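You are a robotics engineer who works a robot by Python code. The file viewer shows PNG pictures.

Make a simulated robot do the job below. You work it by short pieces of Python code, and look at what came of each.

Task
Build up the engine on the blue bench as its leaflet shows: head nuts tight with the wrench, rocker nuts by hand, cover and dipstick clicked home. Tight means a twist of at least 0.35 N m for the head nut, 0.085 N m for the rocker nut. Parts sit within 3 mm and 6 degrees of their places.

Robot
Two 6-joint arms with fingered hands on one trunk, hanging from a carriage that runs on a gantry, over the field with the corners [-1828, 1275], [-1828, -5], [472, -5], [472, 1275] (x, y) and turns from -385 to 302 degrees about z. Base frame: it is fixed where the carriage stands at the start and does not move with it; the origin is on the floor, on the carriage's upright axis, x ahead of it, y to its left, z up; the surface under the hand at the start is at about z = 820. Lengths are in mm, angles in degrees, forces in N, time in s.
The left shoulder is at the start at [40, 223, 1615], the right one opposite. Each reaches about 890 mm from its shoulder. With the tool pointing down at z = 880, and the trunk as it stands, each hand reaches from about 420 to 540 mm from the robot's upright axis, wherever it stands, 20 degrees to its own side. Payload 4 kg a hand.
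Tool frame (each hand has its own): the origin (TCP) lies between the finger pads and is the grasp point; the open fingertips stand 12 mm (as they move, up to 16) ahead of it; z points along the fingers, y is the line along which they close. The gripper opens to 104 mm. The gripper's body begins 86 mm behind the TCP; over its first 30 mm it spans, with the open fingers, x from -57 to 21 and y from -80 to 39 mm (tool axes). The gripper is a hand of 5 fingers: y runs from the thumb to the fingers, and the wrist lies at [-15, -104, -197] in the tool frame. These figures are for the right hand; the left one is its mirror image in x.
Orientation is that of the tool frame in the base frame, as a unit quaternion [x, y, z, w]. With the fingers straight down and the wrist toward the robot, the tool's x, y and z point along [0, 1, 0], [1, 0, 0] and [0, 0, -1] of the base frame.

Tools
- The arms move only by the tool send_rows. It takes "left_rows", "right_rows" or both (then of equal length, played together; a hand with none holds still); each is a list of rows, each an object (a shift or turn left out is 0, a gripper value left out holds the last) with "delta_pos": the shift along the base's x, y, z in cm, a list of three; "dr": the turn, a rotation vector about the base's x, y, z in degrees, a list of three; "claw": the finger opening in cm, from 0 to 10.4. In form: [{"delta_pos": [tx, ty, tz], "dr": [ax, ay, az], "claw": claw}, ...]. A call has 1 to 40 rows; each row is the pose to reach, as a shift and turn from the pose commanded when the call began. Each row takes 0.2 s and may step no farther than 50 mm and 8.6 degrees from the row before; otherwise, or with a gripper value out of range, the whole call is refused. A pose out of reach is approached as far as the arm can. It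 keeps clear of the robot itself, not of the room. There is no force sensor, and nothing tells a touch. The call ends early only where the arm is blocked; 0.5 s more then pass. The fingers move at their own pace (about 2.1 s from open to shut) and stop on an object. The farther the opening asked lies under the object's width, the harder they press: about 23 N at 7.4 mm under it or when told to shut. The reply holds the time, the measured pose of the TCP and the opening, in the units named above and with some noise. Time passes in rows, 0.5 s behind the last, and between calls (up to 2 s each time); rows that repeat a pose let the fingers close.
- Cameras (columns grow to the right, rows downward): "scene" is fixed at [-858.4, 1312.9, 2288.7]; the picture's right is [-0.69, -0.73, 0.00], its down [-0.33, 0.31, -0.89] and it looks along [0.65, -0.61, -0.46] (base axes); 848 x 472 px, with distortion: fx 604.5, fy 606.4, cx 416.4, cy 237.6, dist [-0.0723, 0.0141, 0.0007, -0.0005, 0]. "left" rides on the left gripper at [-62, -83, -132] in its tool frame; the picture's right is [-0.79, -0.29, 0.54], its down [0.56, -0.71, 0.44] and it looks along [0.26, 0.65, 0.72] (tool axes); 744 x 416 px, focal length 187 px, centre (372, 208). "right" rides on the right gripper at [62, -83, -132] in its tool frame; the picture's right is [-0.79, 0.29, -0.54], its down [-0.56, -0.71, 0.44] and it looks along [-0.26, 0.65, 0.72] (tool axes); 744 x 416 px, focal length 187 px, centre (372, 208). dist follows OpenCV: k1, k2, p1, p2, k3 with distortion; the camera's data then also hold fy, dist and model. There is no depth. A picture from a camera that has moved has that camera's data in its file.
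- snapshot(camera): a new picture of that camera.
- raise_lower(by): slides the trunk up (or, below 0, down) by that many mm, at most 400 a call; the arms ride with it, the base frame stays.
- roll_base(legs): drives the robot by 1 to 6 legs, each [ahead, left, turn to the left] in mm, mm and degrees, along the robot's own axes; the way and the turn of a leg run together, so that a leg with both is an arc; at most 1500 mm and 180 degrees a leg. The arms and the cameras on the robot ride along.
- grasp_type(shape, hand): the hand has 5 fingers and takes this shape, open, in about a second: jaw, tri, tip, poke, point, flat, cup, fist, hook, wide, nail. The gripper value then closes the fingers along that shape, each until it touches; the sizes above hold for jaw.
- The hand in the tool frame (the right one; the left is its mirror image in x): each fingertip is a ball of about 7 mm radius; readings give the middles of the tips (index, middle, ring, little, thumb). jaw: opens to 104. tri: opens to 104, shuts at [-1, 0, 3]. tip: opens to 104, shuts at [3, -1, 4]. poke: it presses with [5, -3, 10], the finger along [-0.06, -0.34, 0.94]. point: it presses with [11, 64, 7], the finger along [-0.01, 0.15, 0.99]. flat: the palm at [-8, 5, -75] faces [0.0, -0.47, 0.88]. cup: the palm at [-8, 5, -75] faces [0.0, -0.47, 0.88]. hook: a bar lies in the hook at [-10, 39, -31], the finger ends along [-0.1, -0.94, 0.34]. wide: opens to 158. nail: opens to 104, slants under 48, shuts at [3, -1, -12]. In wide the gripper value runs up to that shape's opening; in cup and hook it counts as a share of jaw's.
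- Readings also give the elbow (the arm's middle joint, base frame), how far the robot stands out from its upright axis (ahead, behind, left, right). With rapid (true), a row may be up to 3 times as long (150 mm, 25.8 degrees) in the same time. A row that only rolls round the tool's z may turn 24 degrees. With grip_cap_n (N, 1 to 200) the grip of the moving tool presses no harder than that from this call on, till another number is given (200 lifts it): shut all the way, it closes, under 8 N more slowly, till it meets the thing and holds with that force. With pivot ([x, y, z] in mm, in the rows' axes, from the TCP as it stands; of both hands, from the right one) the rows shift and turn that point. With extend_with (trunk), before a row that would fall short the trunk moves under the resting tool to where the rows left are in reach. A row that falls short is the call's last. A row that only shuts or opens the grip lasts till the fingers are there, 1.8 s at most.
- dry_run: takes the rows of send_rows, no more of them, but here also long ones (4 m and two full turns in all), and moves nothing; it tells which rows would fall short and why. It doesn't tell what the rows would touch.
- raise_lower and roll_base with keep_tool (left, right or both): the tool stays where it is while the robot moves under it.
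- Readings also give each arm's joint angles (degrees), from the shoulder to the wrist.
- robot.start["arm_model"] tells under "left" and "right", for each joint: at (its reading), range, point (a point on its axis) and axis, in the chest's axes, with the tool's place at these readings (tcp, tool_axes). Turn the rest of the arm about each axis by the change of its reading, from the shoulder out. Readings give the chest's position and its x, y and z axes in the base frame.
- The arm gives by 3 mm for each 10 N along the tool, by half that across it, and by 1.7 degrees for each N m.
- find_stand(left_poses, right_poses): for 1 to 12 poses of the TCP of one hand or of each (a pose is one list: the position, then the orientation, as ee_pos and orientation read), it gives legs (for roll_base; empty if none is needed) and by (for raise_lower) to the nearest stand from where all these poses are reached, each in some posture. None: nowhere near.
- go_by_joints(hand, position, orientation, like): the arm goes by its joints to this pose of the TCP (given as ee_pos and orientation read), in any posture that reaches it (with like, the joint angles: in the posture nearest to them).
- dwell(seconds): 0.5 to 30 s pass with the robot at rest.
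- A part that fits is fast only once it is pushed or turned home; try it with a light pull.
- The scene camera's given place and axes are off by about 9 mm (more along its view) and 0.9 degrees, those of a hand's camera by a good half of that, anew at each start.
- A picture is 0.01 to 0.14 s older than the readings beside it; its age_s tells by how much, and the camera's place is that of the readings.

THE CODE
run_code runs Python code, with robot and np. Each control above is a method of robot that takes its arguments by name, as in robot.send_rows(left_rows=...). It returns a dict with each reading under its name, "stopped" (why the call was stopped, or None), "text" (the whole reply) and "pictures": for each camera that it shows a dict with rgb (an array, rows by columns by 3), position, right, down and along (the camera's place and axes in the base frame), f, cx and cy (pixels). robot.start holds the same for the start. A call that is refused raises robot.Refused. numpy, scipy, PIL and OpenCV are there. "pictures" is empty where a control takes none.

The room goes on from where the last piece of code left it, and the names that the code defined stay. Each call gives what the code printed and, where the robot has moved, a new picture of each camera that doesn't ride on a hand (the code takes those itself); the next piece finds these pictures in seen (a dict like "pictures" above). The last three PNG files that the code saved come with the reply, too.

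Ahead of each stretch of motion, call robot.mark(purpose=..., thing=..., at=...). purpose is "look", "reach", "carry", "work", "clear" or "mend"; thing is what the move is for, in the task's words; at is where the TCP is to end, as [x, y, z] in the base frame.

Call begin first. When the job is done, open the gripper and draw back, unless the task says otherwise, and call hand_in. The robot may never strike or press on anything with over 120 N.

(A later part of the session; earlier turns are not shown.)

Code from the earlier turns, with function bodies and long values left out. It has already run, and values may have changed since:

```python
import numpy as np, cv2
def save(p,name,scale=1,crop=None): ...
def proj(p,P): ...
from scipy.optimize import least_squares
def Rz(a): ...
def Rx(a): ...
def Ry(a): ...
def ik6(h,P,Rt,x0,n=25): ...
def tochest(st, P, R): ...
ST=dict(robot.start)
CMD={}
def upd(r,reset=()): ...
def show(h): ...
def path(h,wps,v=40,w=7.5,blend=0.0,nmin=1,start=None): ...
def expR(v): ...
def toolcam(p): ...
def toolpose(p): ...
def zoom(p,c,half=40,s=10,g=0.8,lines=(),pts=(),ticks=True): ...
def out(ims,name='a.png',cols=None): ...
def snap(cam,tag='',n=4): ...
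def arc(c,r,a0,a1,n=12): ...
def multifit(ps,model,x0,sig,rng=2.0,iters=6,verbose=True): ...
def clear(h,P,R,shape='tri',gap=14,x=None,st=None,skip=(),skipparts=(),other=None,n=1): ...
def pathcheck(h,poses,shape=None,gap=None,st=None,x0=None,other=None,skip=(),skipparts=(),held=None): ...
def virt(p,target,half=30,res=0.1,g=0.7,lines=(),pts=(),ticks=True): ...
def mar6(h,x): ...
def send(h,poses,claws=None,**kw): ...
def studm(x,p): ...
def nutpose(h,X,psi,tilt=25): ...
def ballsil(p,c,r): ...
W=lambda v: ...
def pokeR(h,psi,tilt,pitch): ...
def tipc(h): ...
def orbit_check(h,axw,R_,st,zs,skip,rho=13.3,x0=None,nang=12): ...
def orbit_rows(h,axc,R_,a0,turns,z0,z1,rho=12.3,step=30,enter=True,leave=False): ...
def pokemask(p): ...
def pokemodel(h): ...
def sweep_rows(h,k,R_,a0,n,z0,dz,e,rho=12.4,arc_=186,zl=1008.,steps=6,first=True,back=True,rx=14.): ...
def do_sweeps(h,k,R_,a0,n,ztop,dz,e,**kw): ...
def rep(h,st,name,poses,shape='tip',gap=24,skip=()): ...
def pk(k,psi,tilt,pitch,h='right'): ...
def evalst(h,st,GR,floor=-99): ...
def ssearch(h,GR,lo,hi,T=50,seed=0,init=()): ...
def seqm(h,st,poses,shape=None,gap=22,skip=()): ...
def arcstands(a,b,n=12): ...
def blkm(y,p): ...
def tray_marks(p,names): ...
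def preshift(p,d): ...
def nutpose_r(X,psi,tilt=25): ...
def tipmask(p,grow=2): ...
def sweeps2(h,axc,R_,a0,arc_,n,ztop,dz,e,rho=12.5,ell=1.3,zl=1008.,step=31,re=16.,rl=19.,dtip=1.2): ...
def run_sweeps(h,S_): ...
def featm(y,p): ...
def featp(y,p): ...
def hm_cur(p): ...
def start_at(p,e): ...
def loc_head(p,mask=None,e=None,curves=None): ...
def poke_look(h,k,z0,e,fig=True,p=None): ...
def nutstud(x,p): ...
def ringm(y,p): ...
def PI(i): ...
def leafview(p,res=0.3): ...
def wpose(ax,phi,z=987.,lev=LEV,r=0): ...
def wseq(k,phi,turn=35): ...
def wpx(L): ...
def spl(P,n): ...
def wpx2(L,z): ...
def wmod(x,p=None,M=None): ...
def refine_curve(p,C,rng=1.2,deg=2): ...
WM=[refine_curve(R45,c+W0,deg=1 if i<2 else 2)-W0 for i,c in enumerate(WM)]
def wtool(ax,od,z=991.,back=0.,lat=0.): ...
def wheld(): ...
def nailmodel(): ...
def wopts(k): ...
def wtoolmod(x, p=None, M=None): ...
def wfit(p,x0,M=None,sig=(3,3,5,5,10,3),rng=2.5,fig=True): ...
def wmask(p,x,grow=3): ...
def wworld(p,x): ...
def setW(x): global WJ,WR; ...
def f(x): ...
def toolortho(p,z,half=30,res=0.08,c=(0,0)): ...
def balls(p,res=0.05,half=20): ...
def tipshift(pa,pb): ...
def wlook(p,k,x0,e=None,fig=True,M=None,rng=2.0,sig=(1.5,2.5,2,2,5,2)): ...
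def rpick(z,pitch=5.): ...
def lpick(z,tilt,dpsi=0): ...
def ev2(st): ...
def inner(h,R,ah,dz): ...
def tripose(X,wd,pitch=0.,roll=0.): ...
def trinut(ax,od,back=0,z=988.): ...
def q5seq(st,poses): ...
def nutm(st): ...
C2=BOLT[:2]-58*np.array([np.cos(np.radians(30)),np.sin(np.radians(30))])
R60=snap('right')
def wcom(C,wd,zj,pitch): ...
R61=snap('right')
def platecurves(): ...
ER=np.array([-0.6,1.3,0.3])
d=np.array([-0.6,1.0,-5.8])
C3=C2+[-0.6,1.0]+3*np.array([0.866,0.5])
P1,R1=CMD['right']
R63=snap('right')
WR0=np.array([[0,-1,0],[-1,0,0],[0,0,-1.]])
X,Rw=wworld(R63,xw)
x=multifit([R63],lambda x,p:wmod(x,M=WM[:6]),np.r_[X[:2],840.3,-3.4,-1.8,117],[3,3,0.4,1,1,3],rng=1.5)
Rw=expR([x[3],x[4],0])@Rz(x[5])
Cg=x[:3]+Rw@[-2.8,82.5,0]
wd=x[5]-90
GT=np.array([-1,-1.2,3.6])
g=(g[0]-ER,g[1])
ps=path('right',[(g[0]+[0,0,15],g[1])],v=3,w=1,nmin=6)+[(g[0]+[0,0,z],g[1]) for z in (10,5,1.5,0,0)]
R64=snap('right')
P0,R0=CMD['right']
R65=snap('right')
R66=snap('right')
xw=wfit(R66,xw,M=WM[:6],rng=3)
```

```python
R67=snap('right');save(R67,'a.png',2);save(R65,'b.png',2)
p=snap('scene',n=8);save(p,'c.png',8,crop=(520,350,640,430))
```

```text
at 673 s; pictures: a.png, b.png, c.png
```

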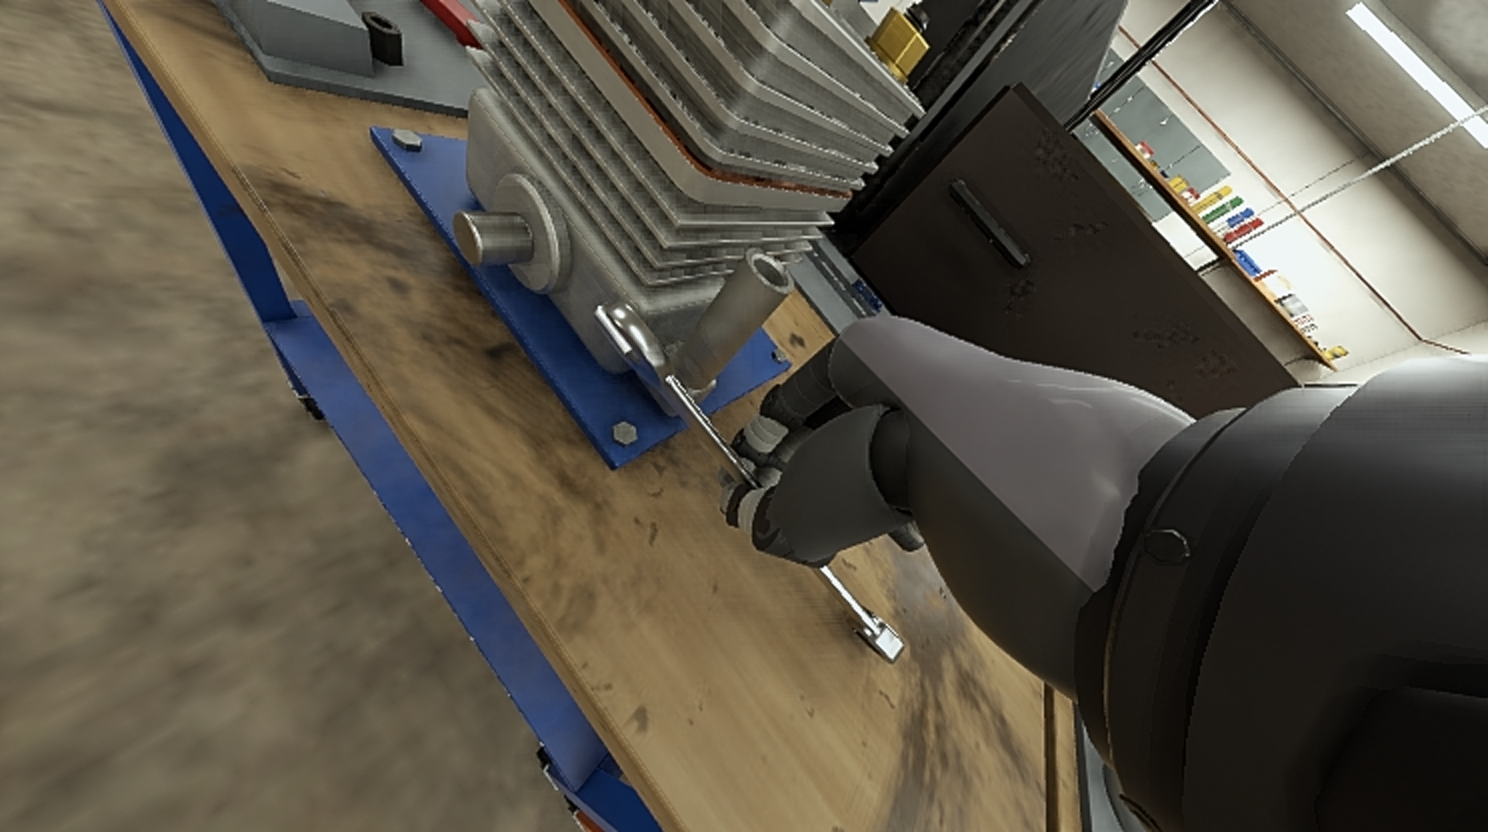

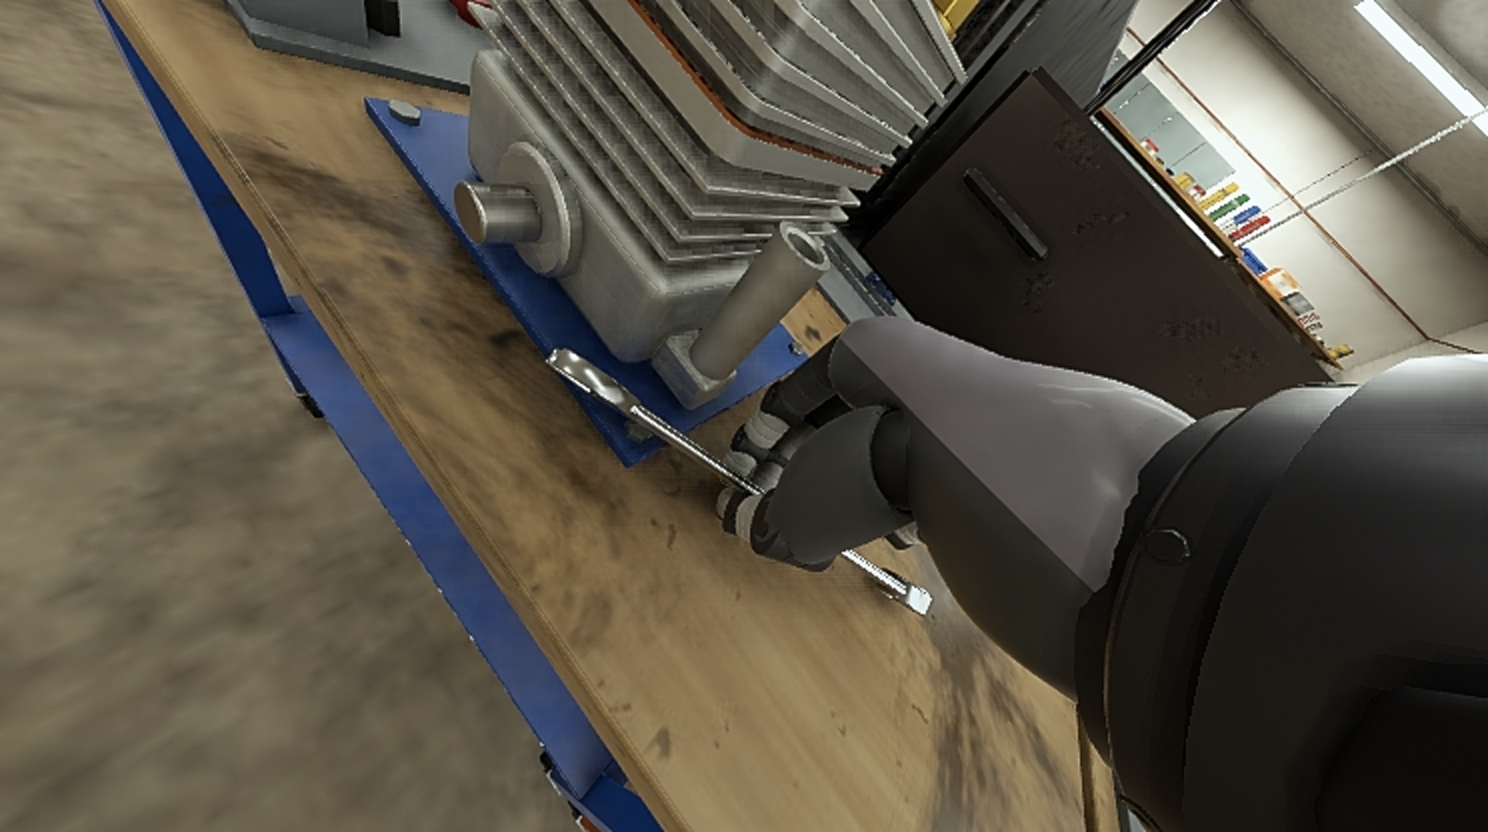

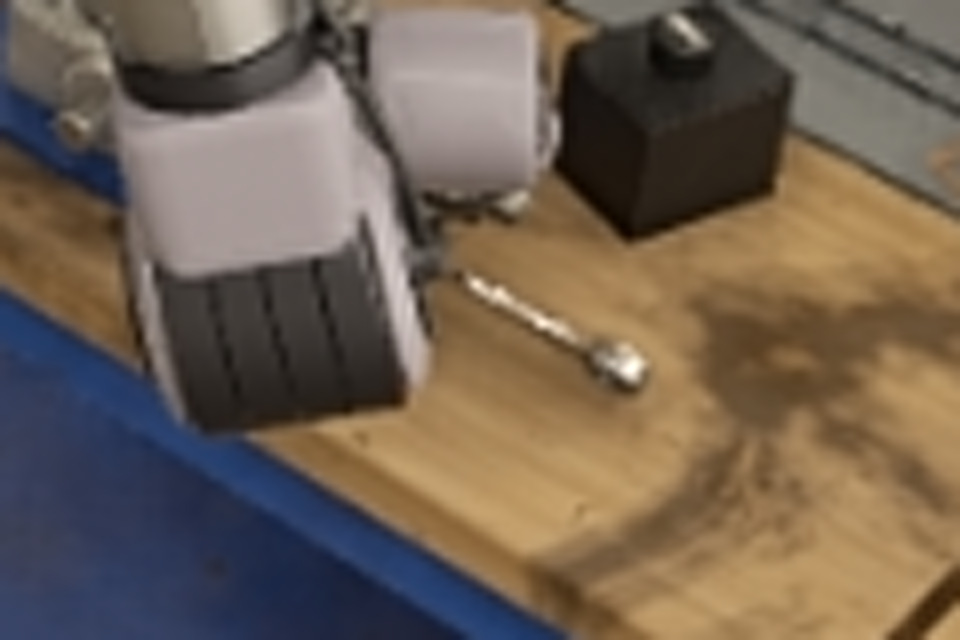

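```python
tipshift(R60,R61)
def flatR(wd):
    u=np.array([np.cos(np.radians(wd)),np.sin(np.radians(wd)),0]);y=np.array([0,0,-1.]);return np.stack([u,y,np.cross(u,y)],1)
def flatnut(ax,od,back=0,z=987.5,off=-15):
    wd=od-off;R=flatR(wd);o=np.array([np.cos(np.radians(od)),np.sin(np.radians(od))])
    return np.r_[np.array(ax)-o*(back+4)-R[:2,0]*80,z]-R@[-1,0,3],R
def mreach2(h,st,P,R,seeds=None):
    p,r=tochest(st,P,R);best=(-99,None)
    for x0 in seeds:
        x_,e=ik6(h,p,r,x0,40);m=-min(e,200)/5 if e>0.5 else min(mar6(h,x_),(x_[2]-20)/2,abs(x_[4])-12)
        if m>best[0]: best=(m,x_)
        if m>5: break
    return best
SEEDS=[np.array(s,float) for s in ([0,40,90,-60,-80,150],[0,40,90,60,80,0],[0,40,90,-100,70,-100],[0,40,90,100,-70,-150],[0,40,90,0,-100,120],[0,40,90,90,-90,90])]
for yaw in range(-150,181,30):
    o=[]
    for ah in (250,400,550):
      for l in (-450,-300,-150,0):
        for dz in (350,500,620):
            m,x=mreach2('right',(0,0,0,1500),np.array([ah,l,1500-dz]),flatR(yaw),SEEDS)
            o.append((round(m),ah,l,dz,None if x is None else x.round().astype(int).tolist()))
    o.sort(key=lambda a:-a[0]);print(yaw,sum(a[0]>5 for a in o),o[:2])
```

```text
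shift [0.0, -0.05] 0.73; shift [0.15, -0.25] 0.72; 
-150 8 [(24, 250, -450, 620, [-27, 13, 93, 132, 53, 94]), (22, 400, -450, 620, [-4, 11, 75, 134, 53, 86])]
-120 14 [(23, 550, -450, 350, [3, 12, 104, -17, -62, -144]), (22, 400, -450, 500, [-23, 13, 96, -36, -34, -117])]
-90 4 [(23, 550, -450, 350, [-6, 53, 96, -134, 35, 8]), (7, 250, -450, 500, [-59, 54, 115, 124, 21, 106])]
-60 20 [(29, 550, -300, 500, [-1, 17, 91, 51, -46, 136]), (26, 550, -450, 500, [5, 36, 72, 82, -46, 117])]
-30 28 [(39, 400, -300, 500, [-16, 37, 98, 88, -56, 104]), (39, 550, -300, 350, [10, 36, 98, 80, -75, 125])]
0 22 [(40, 250, -300, 500, [-26, 47, 100, 101, -73, 78]), (29, 250, -150, 500, [-26, 21, 115, 72, -82, 93])]
30 10 [(19, 250, -300, 350, [-15, 62, 114, 111, -96, 82]), (14, 250, -150, 620, [0, 7, 69, 51, -101, 54])]
60 1 [(6, 250, -150, 620, [16, -2, 46, 24, -109, 29]), (4, 250, 0, 620, [21, -5, 27, -158, 95, -154])]
90 0 [(0, 250, -150, 620, [35, -11, 8, 0, -95, 10]), (-1, 250, -300, 620, [35, 3, 7, 0, -95, -2])]
120 1 [(7, 250, -300, 620, [20, 5, 40, 157, 106, 150]), (-1, 250, -450, 620, [38, 7, 2, -23, -77, -22])]
150 4 [(18, 250, -450, 620, [5, 12, 63, 146, 95, 122]), (10, 250, -450, 500, [-2, 3, 80, -43, -105, -62])]
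180 8 [(22, 400, -450, 500, [5, 10, 88, 137, 92, 87]), (21, 250, -450, 620, [-12, 9, 83, 135, 78, 105])]
at 673 s; pictures: none, as the robot has not moved
```

```python
out([zoom(R67,(322,178),half=38,s=10),zoom(R67,(432,312),half=38,s=10)],'a.png')
out([zoom(R65,(300,192),half=38,s=10),zoom(R65,(450,295),half=38,s=10)],'b.png')
```

```text
at 673 s; pictures: a.png, b.png
```

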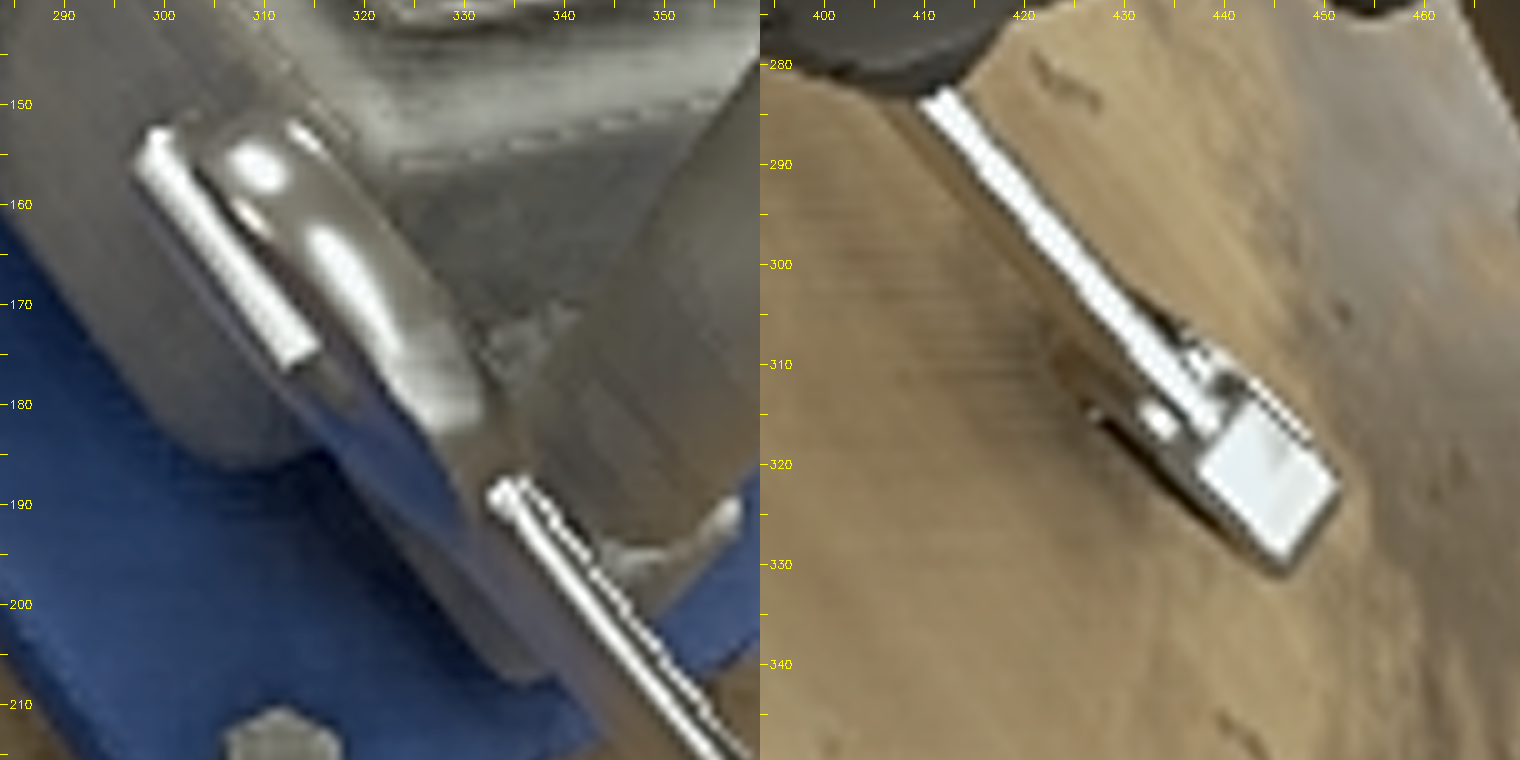

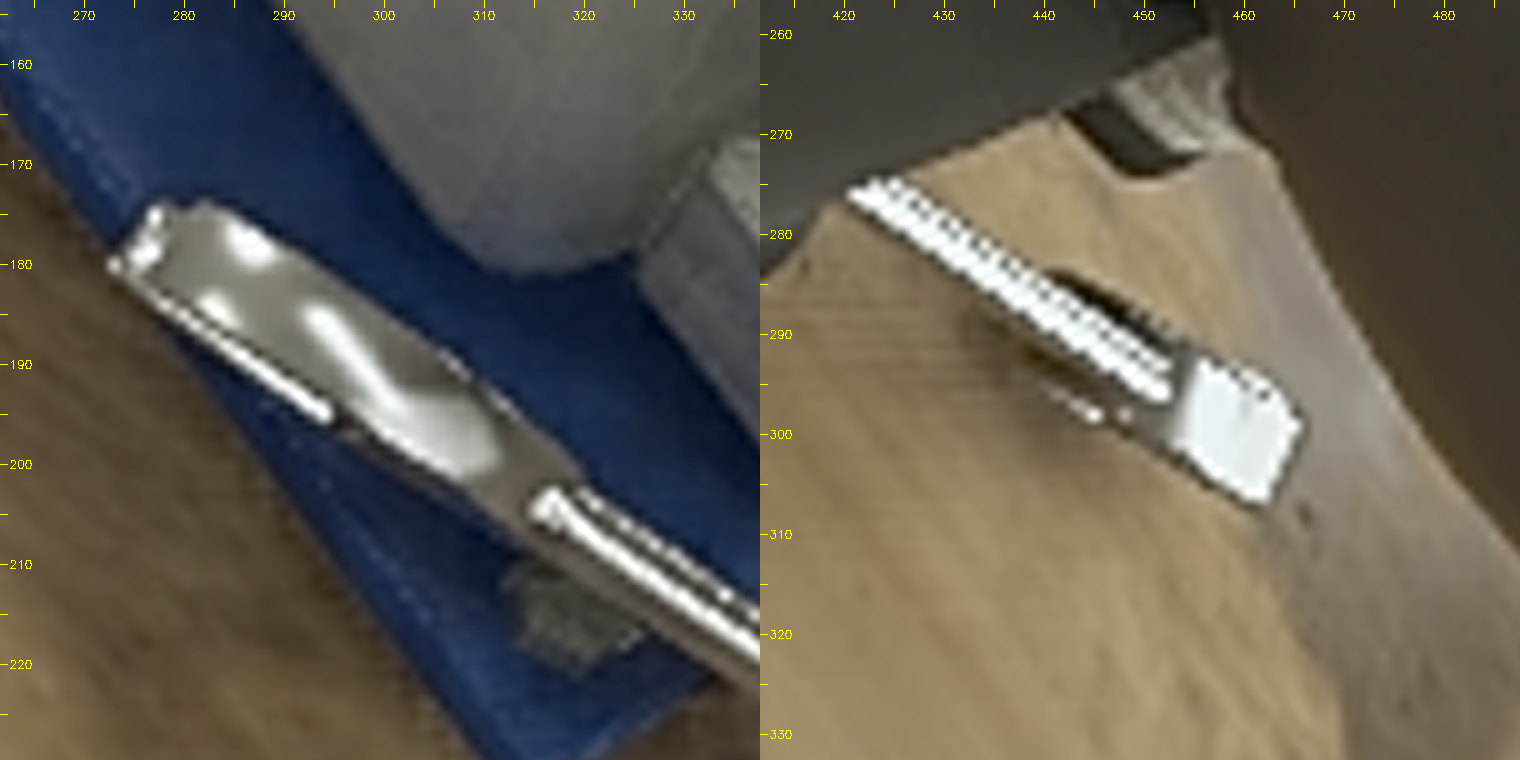

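```python
def wfull():
    cs=[]
    for z in (0,-6.8): cs+=[c+[0,0,z] for c in WM[:5]]
    for z in (1.35,-8.15): cs+=[arc((-2.9,185,z),13.5,0,360,30)]
    for s in (-1,1): cs+=[np.array([[-2.7+s*w,y,-3.4] for y,w in ((21,12),(35,9.8),(55,8.5),(85,7.9),(140,8),(174,8.7))])]
    return cs
def wpnp(p,pts,uvs,x0,ringuv=None,lines=(),ontable=False):
    pts=np.array(pts,float);uvs=np.array(uvs,float);Pt,Rt=toolpose(p);x0=np.array(x0,float)
    def pose(x): return Pt+Rt@x[:3],Rt@WR0@Rz(x[5])@Rx(x[3])@Ry(x[4])
    def f(x):
        X,R=pose(x);r=list((proj(p,pts@R.T+X)-uvs).ravel())
        for (a,b),uv in lines:
            A,B_=proj(p,np.array([a,b],float)@R.T+X);t=(B_-A)/np.linalg.norm(B_-A);r.append(2*(t[0]*(uv[1]-A[1])-t[1]*(uv[0]-A[0])))
        if ringuv is not None:
            U=proj(p,arc((-2.9,185,-3.4),13.5,0,360,90)@R.T+X);a=proj(p,np.array([[-2.7,100,-3.4],[-2.7,185,-3.4]])@R.T+X);t=a[1]-a[0];t/=np.linalg.norm(t);r.append(2*((U@t).max()-np.array(ringuv)@t))
        if ontable: r.append(np.vstack(wfull()[10:12]).dot(R[2]).min()+X[2]-820)
        return np.r_[r,(x-x0)/[8,15,15,15,25,15]]
    s=least_squares(f,x0);X,R=pose(s.x);print(s.x,s.fun.round(1));return s.x,X,R
start_at(R67,ER)
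xw,X,Rw=wpnp(R67,[(-5.55,-12.6,-3.4),(-10.2,4.95,-3.4),(9.2,21.2,-3.4),(11.2,-8.3,-3.4),(5.5,174.5,-3.4)],[(299.5,154.5),(313,175),(334,189),(308,150.5),(438,317)],[80,15,-25,-10,-65,-10],ringuv=(449,326),lines=[(((5.2,90,-3.4),(5.3,160,-3.4)),(411,283.5))])
Pt,Rt=toolpose(R67)
for n_,q_ in (('head',(-1.3,4.2,-3.4)),('com',(-2.7,84,-3.4)),('ring',(-2.9,185,-3.4))): print(n_,X+Rw@q_,Rt.T@(X+Rw@q_-Pt))
print('x_w',Rw[:,0],'dir',np.degrees(np.arctan2(-Rw[1,1],-Rw[0,1])),'low',[round(float((c@Rw[2]).min()+X[2]),1) for c in wfull()])
L=[c@Rw.T+X for c in wfull()]
out([zoom(R67,(322,178),half=38,s=10,lines=L),zoom(R67,(432,312),half=38,s=10,lines=L)],'a.png')
```

```text
[ 76.   11.5 -33.4 -12.2 -70.3 -11.1] [-0.9 -0.5  0.5  0.1  1.5 -1.  -0.6  1.1 -1.3 -1.9 -0.3  1.  -0.5 -0.2 -0.6 -0.1 -0.2 -0.1]
head [  37.5 -172.1  881.1] [ 73.    8.1 -30.2]
com [ -36.5 -193.6  860.2] [ -3.4  -6.4 -12. ]
ring [-130.6 -220.2  835.1] [-100.2  -25.3    9.5]
x_w [-0.3  0.3  0.9] dir 15.75352936238186 low [874.8, 888.5, 875.0, 864.5, 875.0, 872.2, 885.9, 872.4, 861.9, 872.4, 824.5, 820.8, 830.2, 845.7]
at 673 s; pictures: a.png
```

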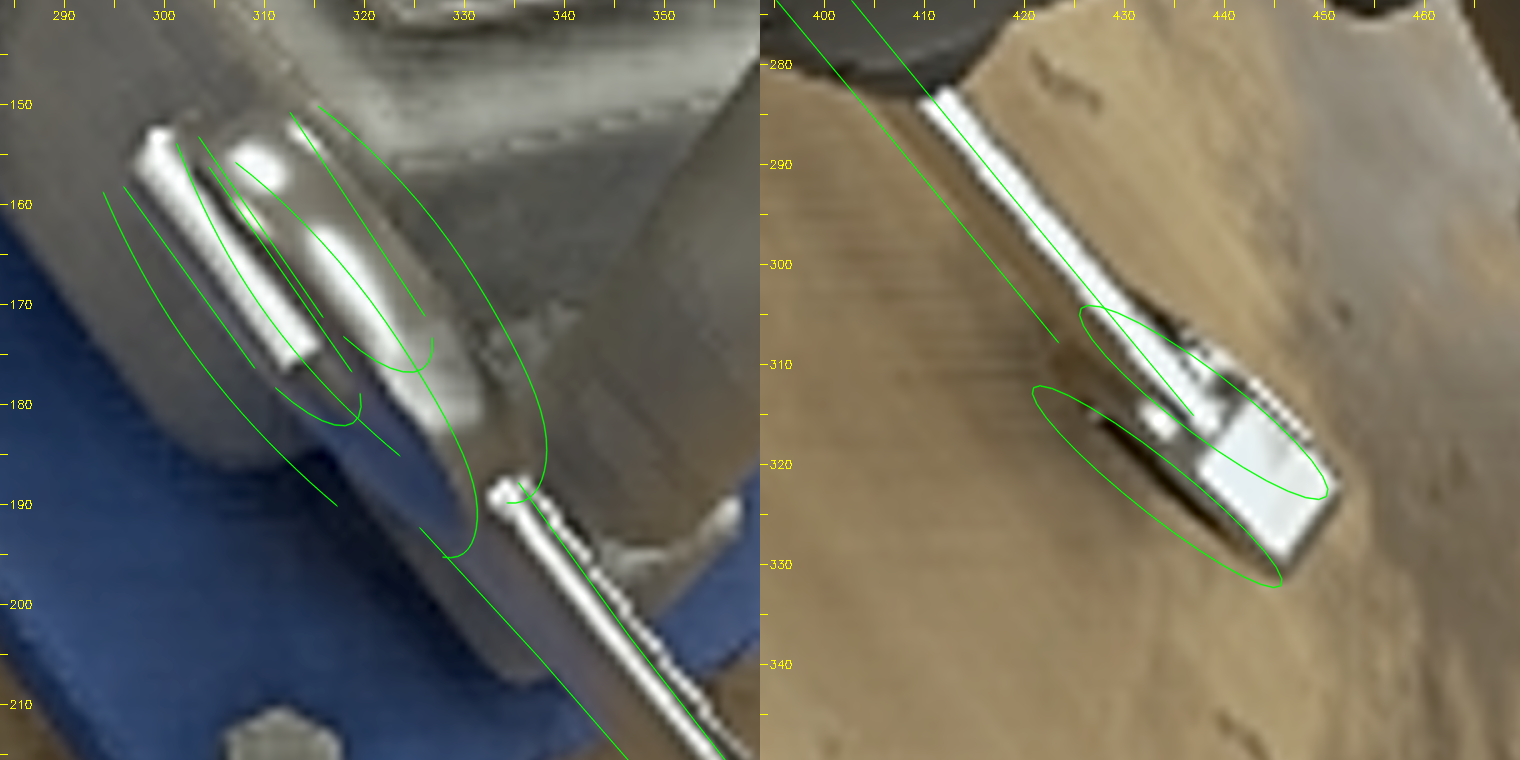

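```python
robot.mark(purpose='mend',thing='wrench grip',at=[-28,-196,834])
P0,R0=CMD['right'];Xc=P0+ER+R0@GT;print(Xc)
g=tripose([Xc[0]+2.0,Xc[1]+2.0,829.5],21,1,-2);print(clear('right',*g,'tri',10,n=3),[(g[0]+g[1]@t)[2].round(1) for t in ([6.5,12,4.3],[-10,12,4.4],[0.5,-15,2.6])])
g=(g[0]-ER,g[1]);ps=path('right',[g],v=3.5,w=1.5)
send('right',ps,[0]*len(ps),grip_cap_n=4);show('right');print(ST['right_fingertips'])
R68=snap('right');save(R68,'a.png',2)
out([zoom(R68,(310,190),half=38,s=10),zoom(R68,(375,238),half=38,s=10)],'b.png')
```

```text
[ -31.3 -197.9  845. ]
[(0.5, 'table', 'middletip'), (13.0, 'tube', 'index'), (19.4, 'foot', 'index')] [np.float64(828.5), np.float64(828.1), np.float64(831.0)]
right t 675.0 P [ -28.6 -197.8  832.7] err [-1.2  0.3 -0.1] rerr [-0.3  0.1  0.2] psi -68.8 tilt 1.9 gap 2.1 q [-11.4  16.2  79.5   7.3 -33.9  17.3]
[[5.7, 6.2, 4.1], [-10.1, 6.9, 1.7], [-27.5, -4.9, -62.9], [-42.1, -8.9, -67.6], [-0.1, -4.8, 1.9]]
at 675 s; pictures: scene, a.png, b.png
```

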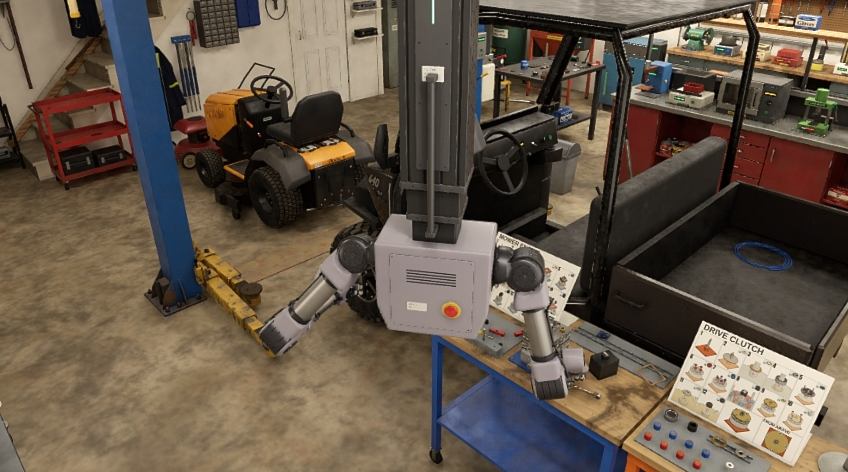

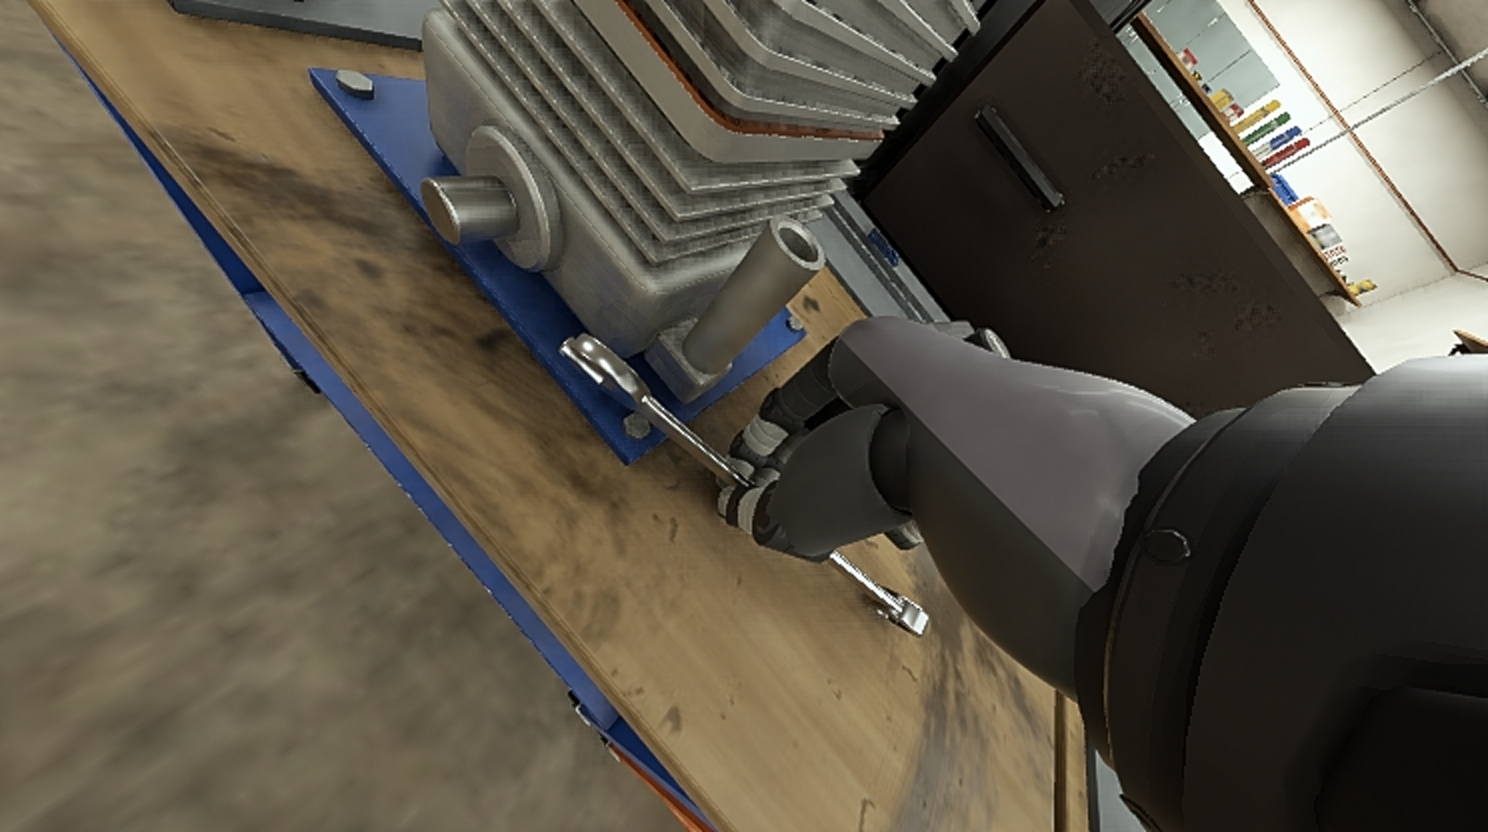

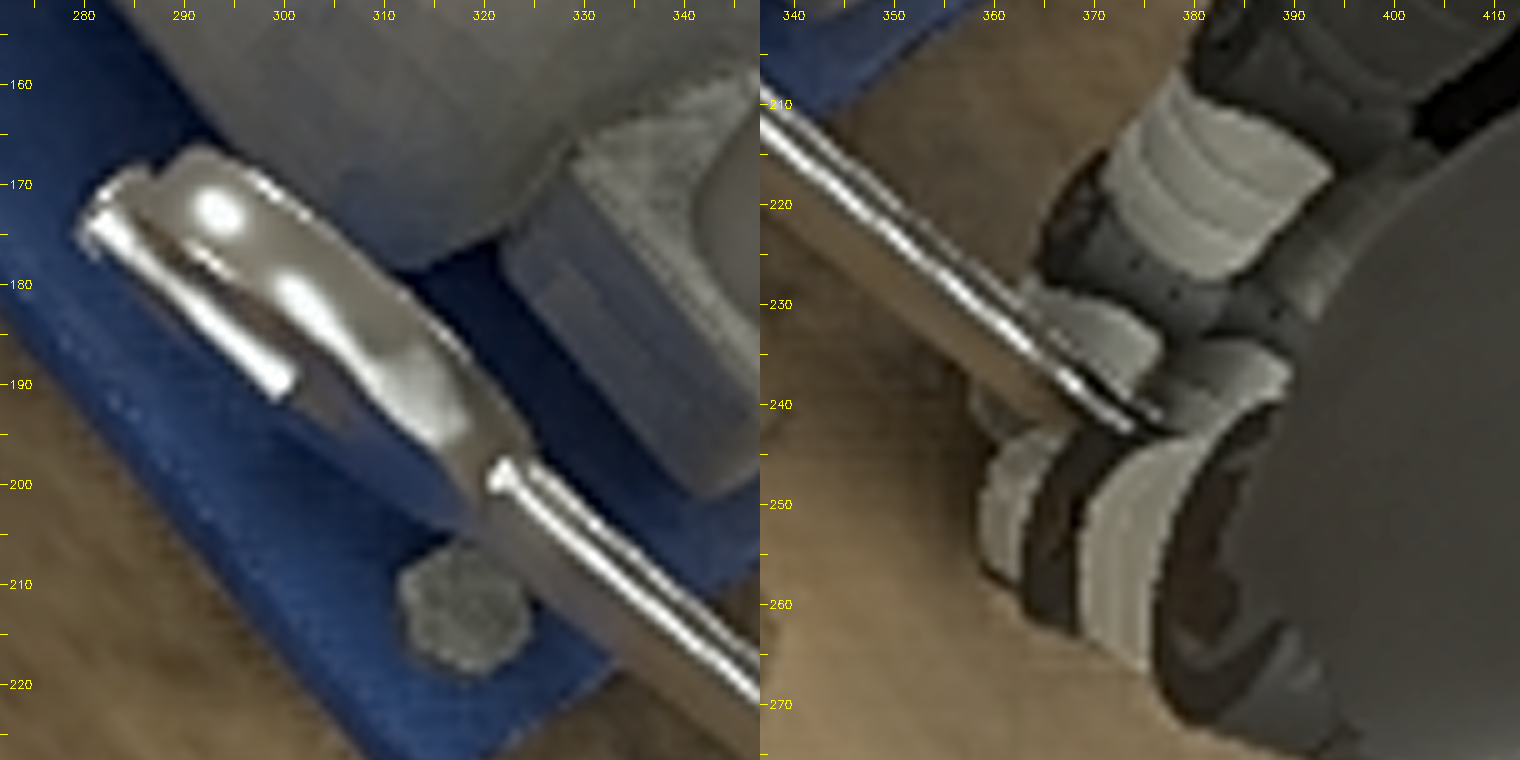

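```python
P0,R0=CMD['right'];Xc=P0+ER+R0@GT;yy=R0[:,1]*[1,1,0]
g=tripose(np.r_[(Xc+2.3*yy)[:2],840.0],19.5,3.5,1.5);g=(g[0]-ER,g[1])
ps=[(P0+0.8*yy,R0),(P0+2*yy,R0),(P0+2.3*yy+[0,0,0.5],R0)];ps+=path('right',[g],v=2.6,w=1.2,start=ps[-1])
send('right',ps,[9]*len(ps));show('right');print(ST['right_fingertips'])
R69=snap('right');save(R69,'a.png',2)
out([zoom(R69,(305,200),half=38,s=10),zoom(R69,(375,238),half=38,s=10),zoom(R69,(435,305),half=38,s=10)],'b.png',2)
```

```text
right t 678.1 P [ -27.9 -199.7  842.8] err [-1.1  0.4 -0.6] rerr [-0.2  0.   0.4] psi -70.2 tilt 3.8 gap 10.3 q [-13.5  17.1  81.5   7.9 -30.4  20.5]
[[5.7, 10.8, 2.6], [-10.1, 10.1, 3.2], [-27.5, -4.9, -62.9], [-42.1, -8.9, -67.6], [-0.2, -8.4, 0.3]]
at 678 s; pictures: scene, a.png, b.png
```

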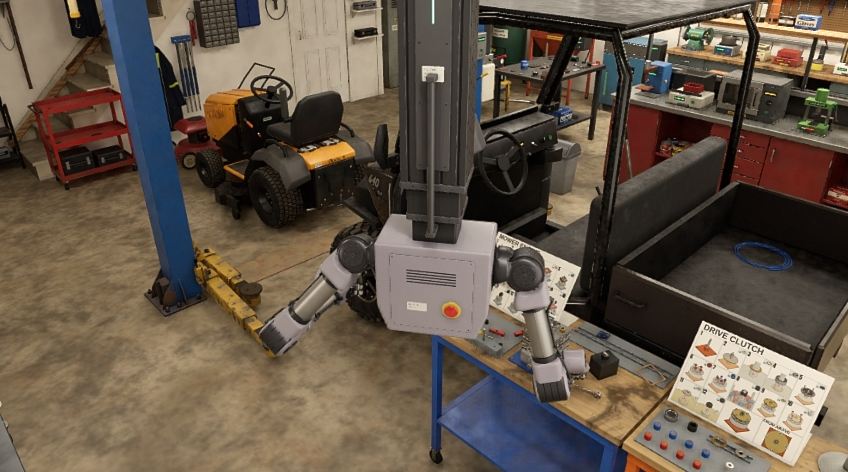

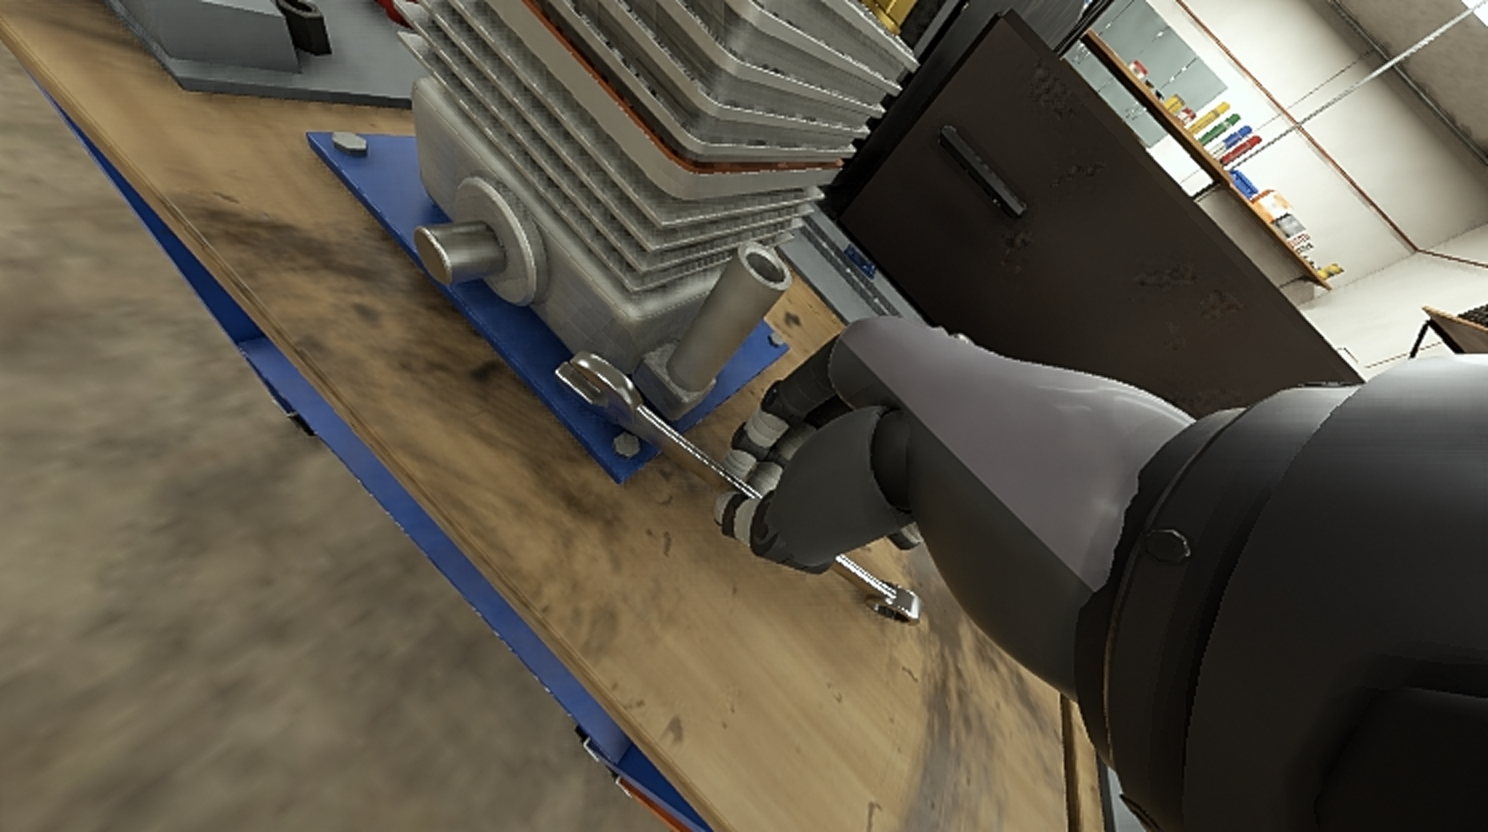

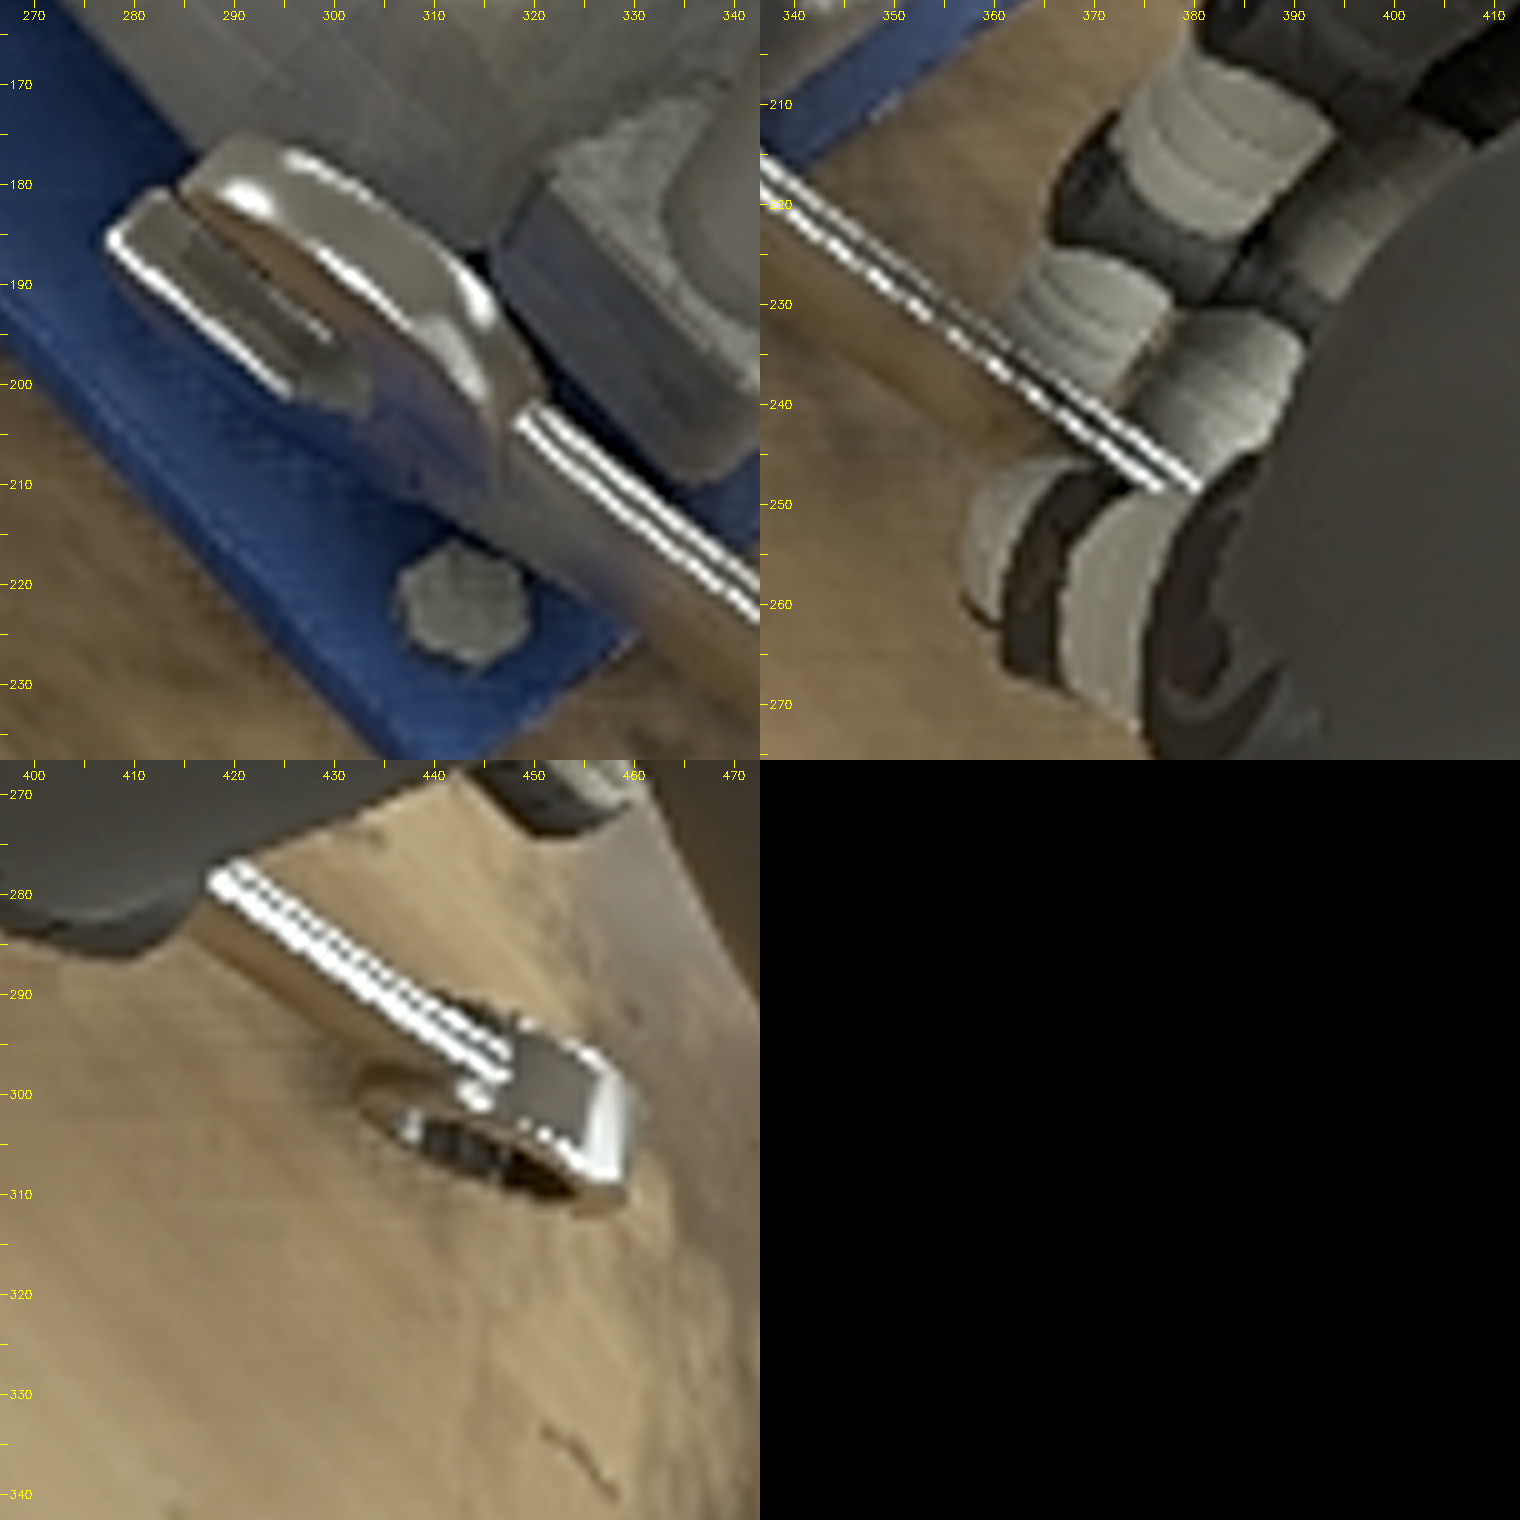

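```python
start_at(R69,ER)
xw,X,Rw=wpnp(R69,[(-5.55,-12.6,-6.6),(-10.2,4.95,-6.6),(9.2,21.2,-3.4),(11.2,-8.3,-6.6),(5.5,174.5,-3.4)],[(278,185.3),(295.8,201.2),(319.6,203.2),(284.8,180.6),(447,297)],[82,2,-3,-3,-85,0],ringuv=(459.5,304),lines=[(((5.2,90,-3.4),(5.3,160,-3.4)),(419.5,278.3)),(((5.6,55,-3.4),(5.2,100,-3.4)),(378,248.3))])
def wrep(p,X,Rw):
    Pt,Rt=toolpose(p)
    for n_,q_ in (('head',(-1.3,4.2,-3.4)),('com',(-2.7,84,-3.4)),('ring',(-2.9,185,-3.4))): print(n_,X+Rw@q_,Rt.T@(X+Rw@q_-Pt))
    print('x_w',Rw[:,0],'dir',np.degrees(np.arctan2(-Rw[1,1],-Rw[0,1])),'low',[round(float((c@Rw[2]).min()+X[2]),1) for c in wfull()])
    print('tips in wrench frame',(Pt+p['tips'][[0,1,4]]@Rt.T-X)@Rw-[-2.7,84,-3.4])
wrep(R69,X,Rw);L=[c@Rw.T+X for c in wfull()]
out([zoom(R69,(305,200),half=38,s=10,lines=L),zoom(R69,(375,238),half=38,s=10,lines=L),zoom(R69,(435,305),half=38,s=10,lines=L)],'b.png',2)
```

```text
[ 78.4   4.8  -5.8  -1.7 -78.2  -2.6] [-0.5  0.3 -0.1 -0.3  0.6  0.1 -0.2  0.4 -2.1 -0.3  0.1  0.7  0.8 -0.4  0.2 -0.2  0.1  0.3 -0.2]
head [  42.7 -175.   851.9] [74.4  1.5 -3.7]
com [ -32.9 -199.   843.3] [-5.2 -1.8 -0. ]
ring [-128.9 -229.   834. ] [-106.1   -6.3    3.1]
x_w [-0.2  0.2  1. ] dir 17.355778587960714 low [844.2, 860.1, 844.9, 833.8, 848.0, 842.7, 858.5, 843.3, 832.2, 846.4, 821.9, 819.8, 826.8, 843.6]
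tips in wrench frame [[ -5.3 -11.4  11.2]
 [ -5.5   4.4  11.2]
 [  1.   -4.7  -6.8]]
at 678 s; pictures: b.png
```

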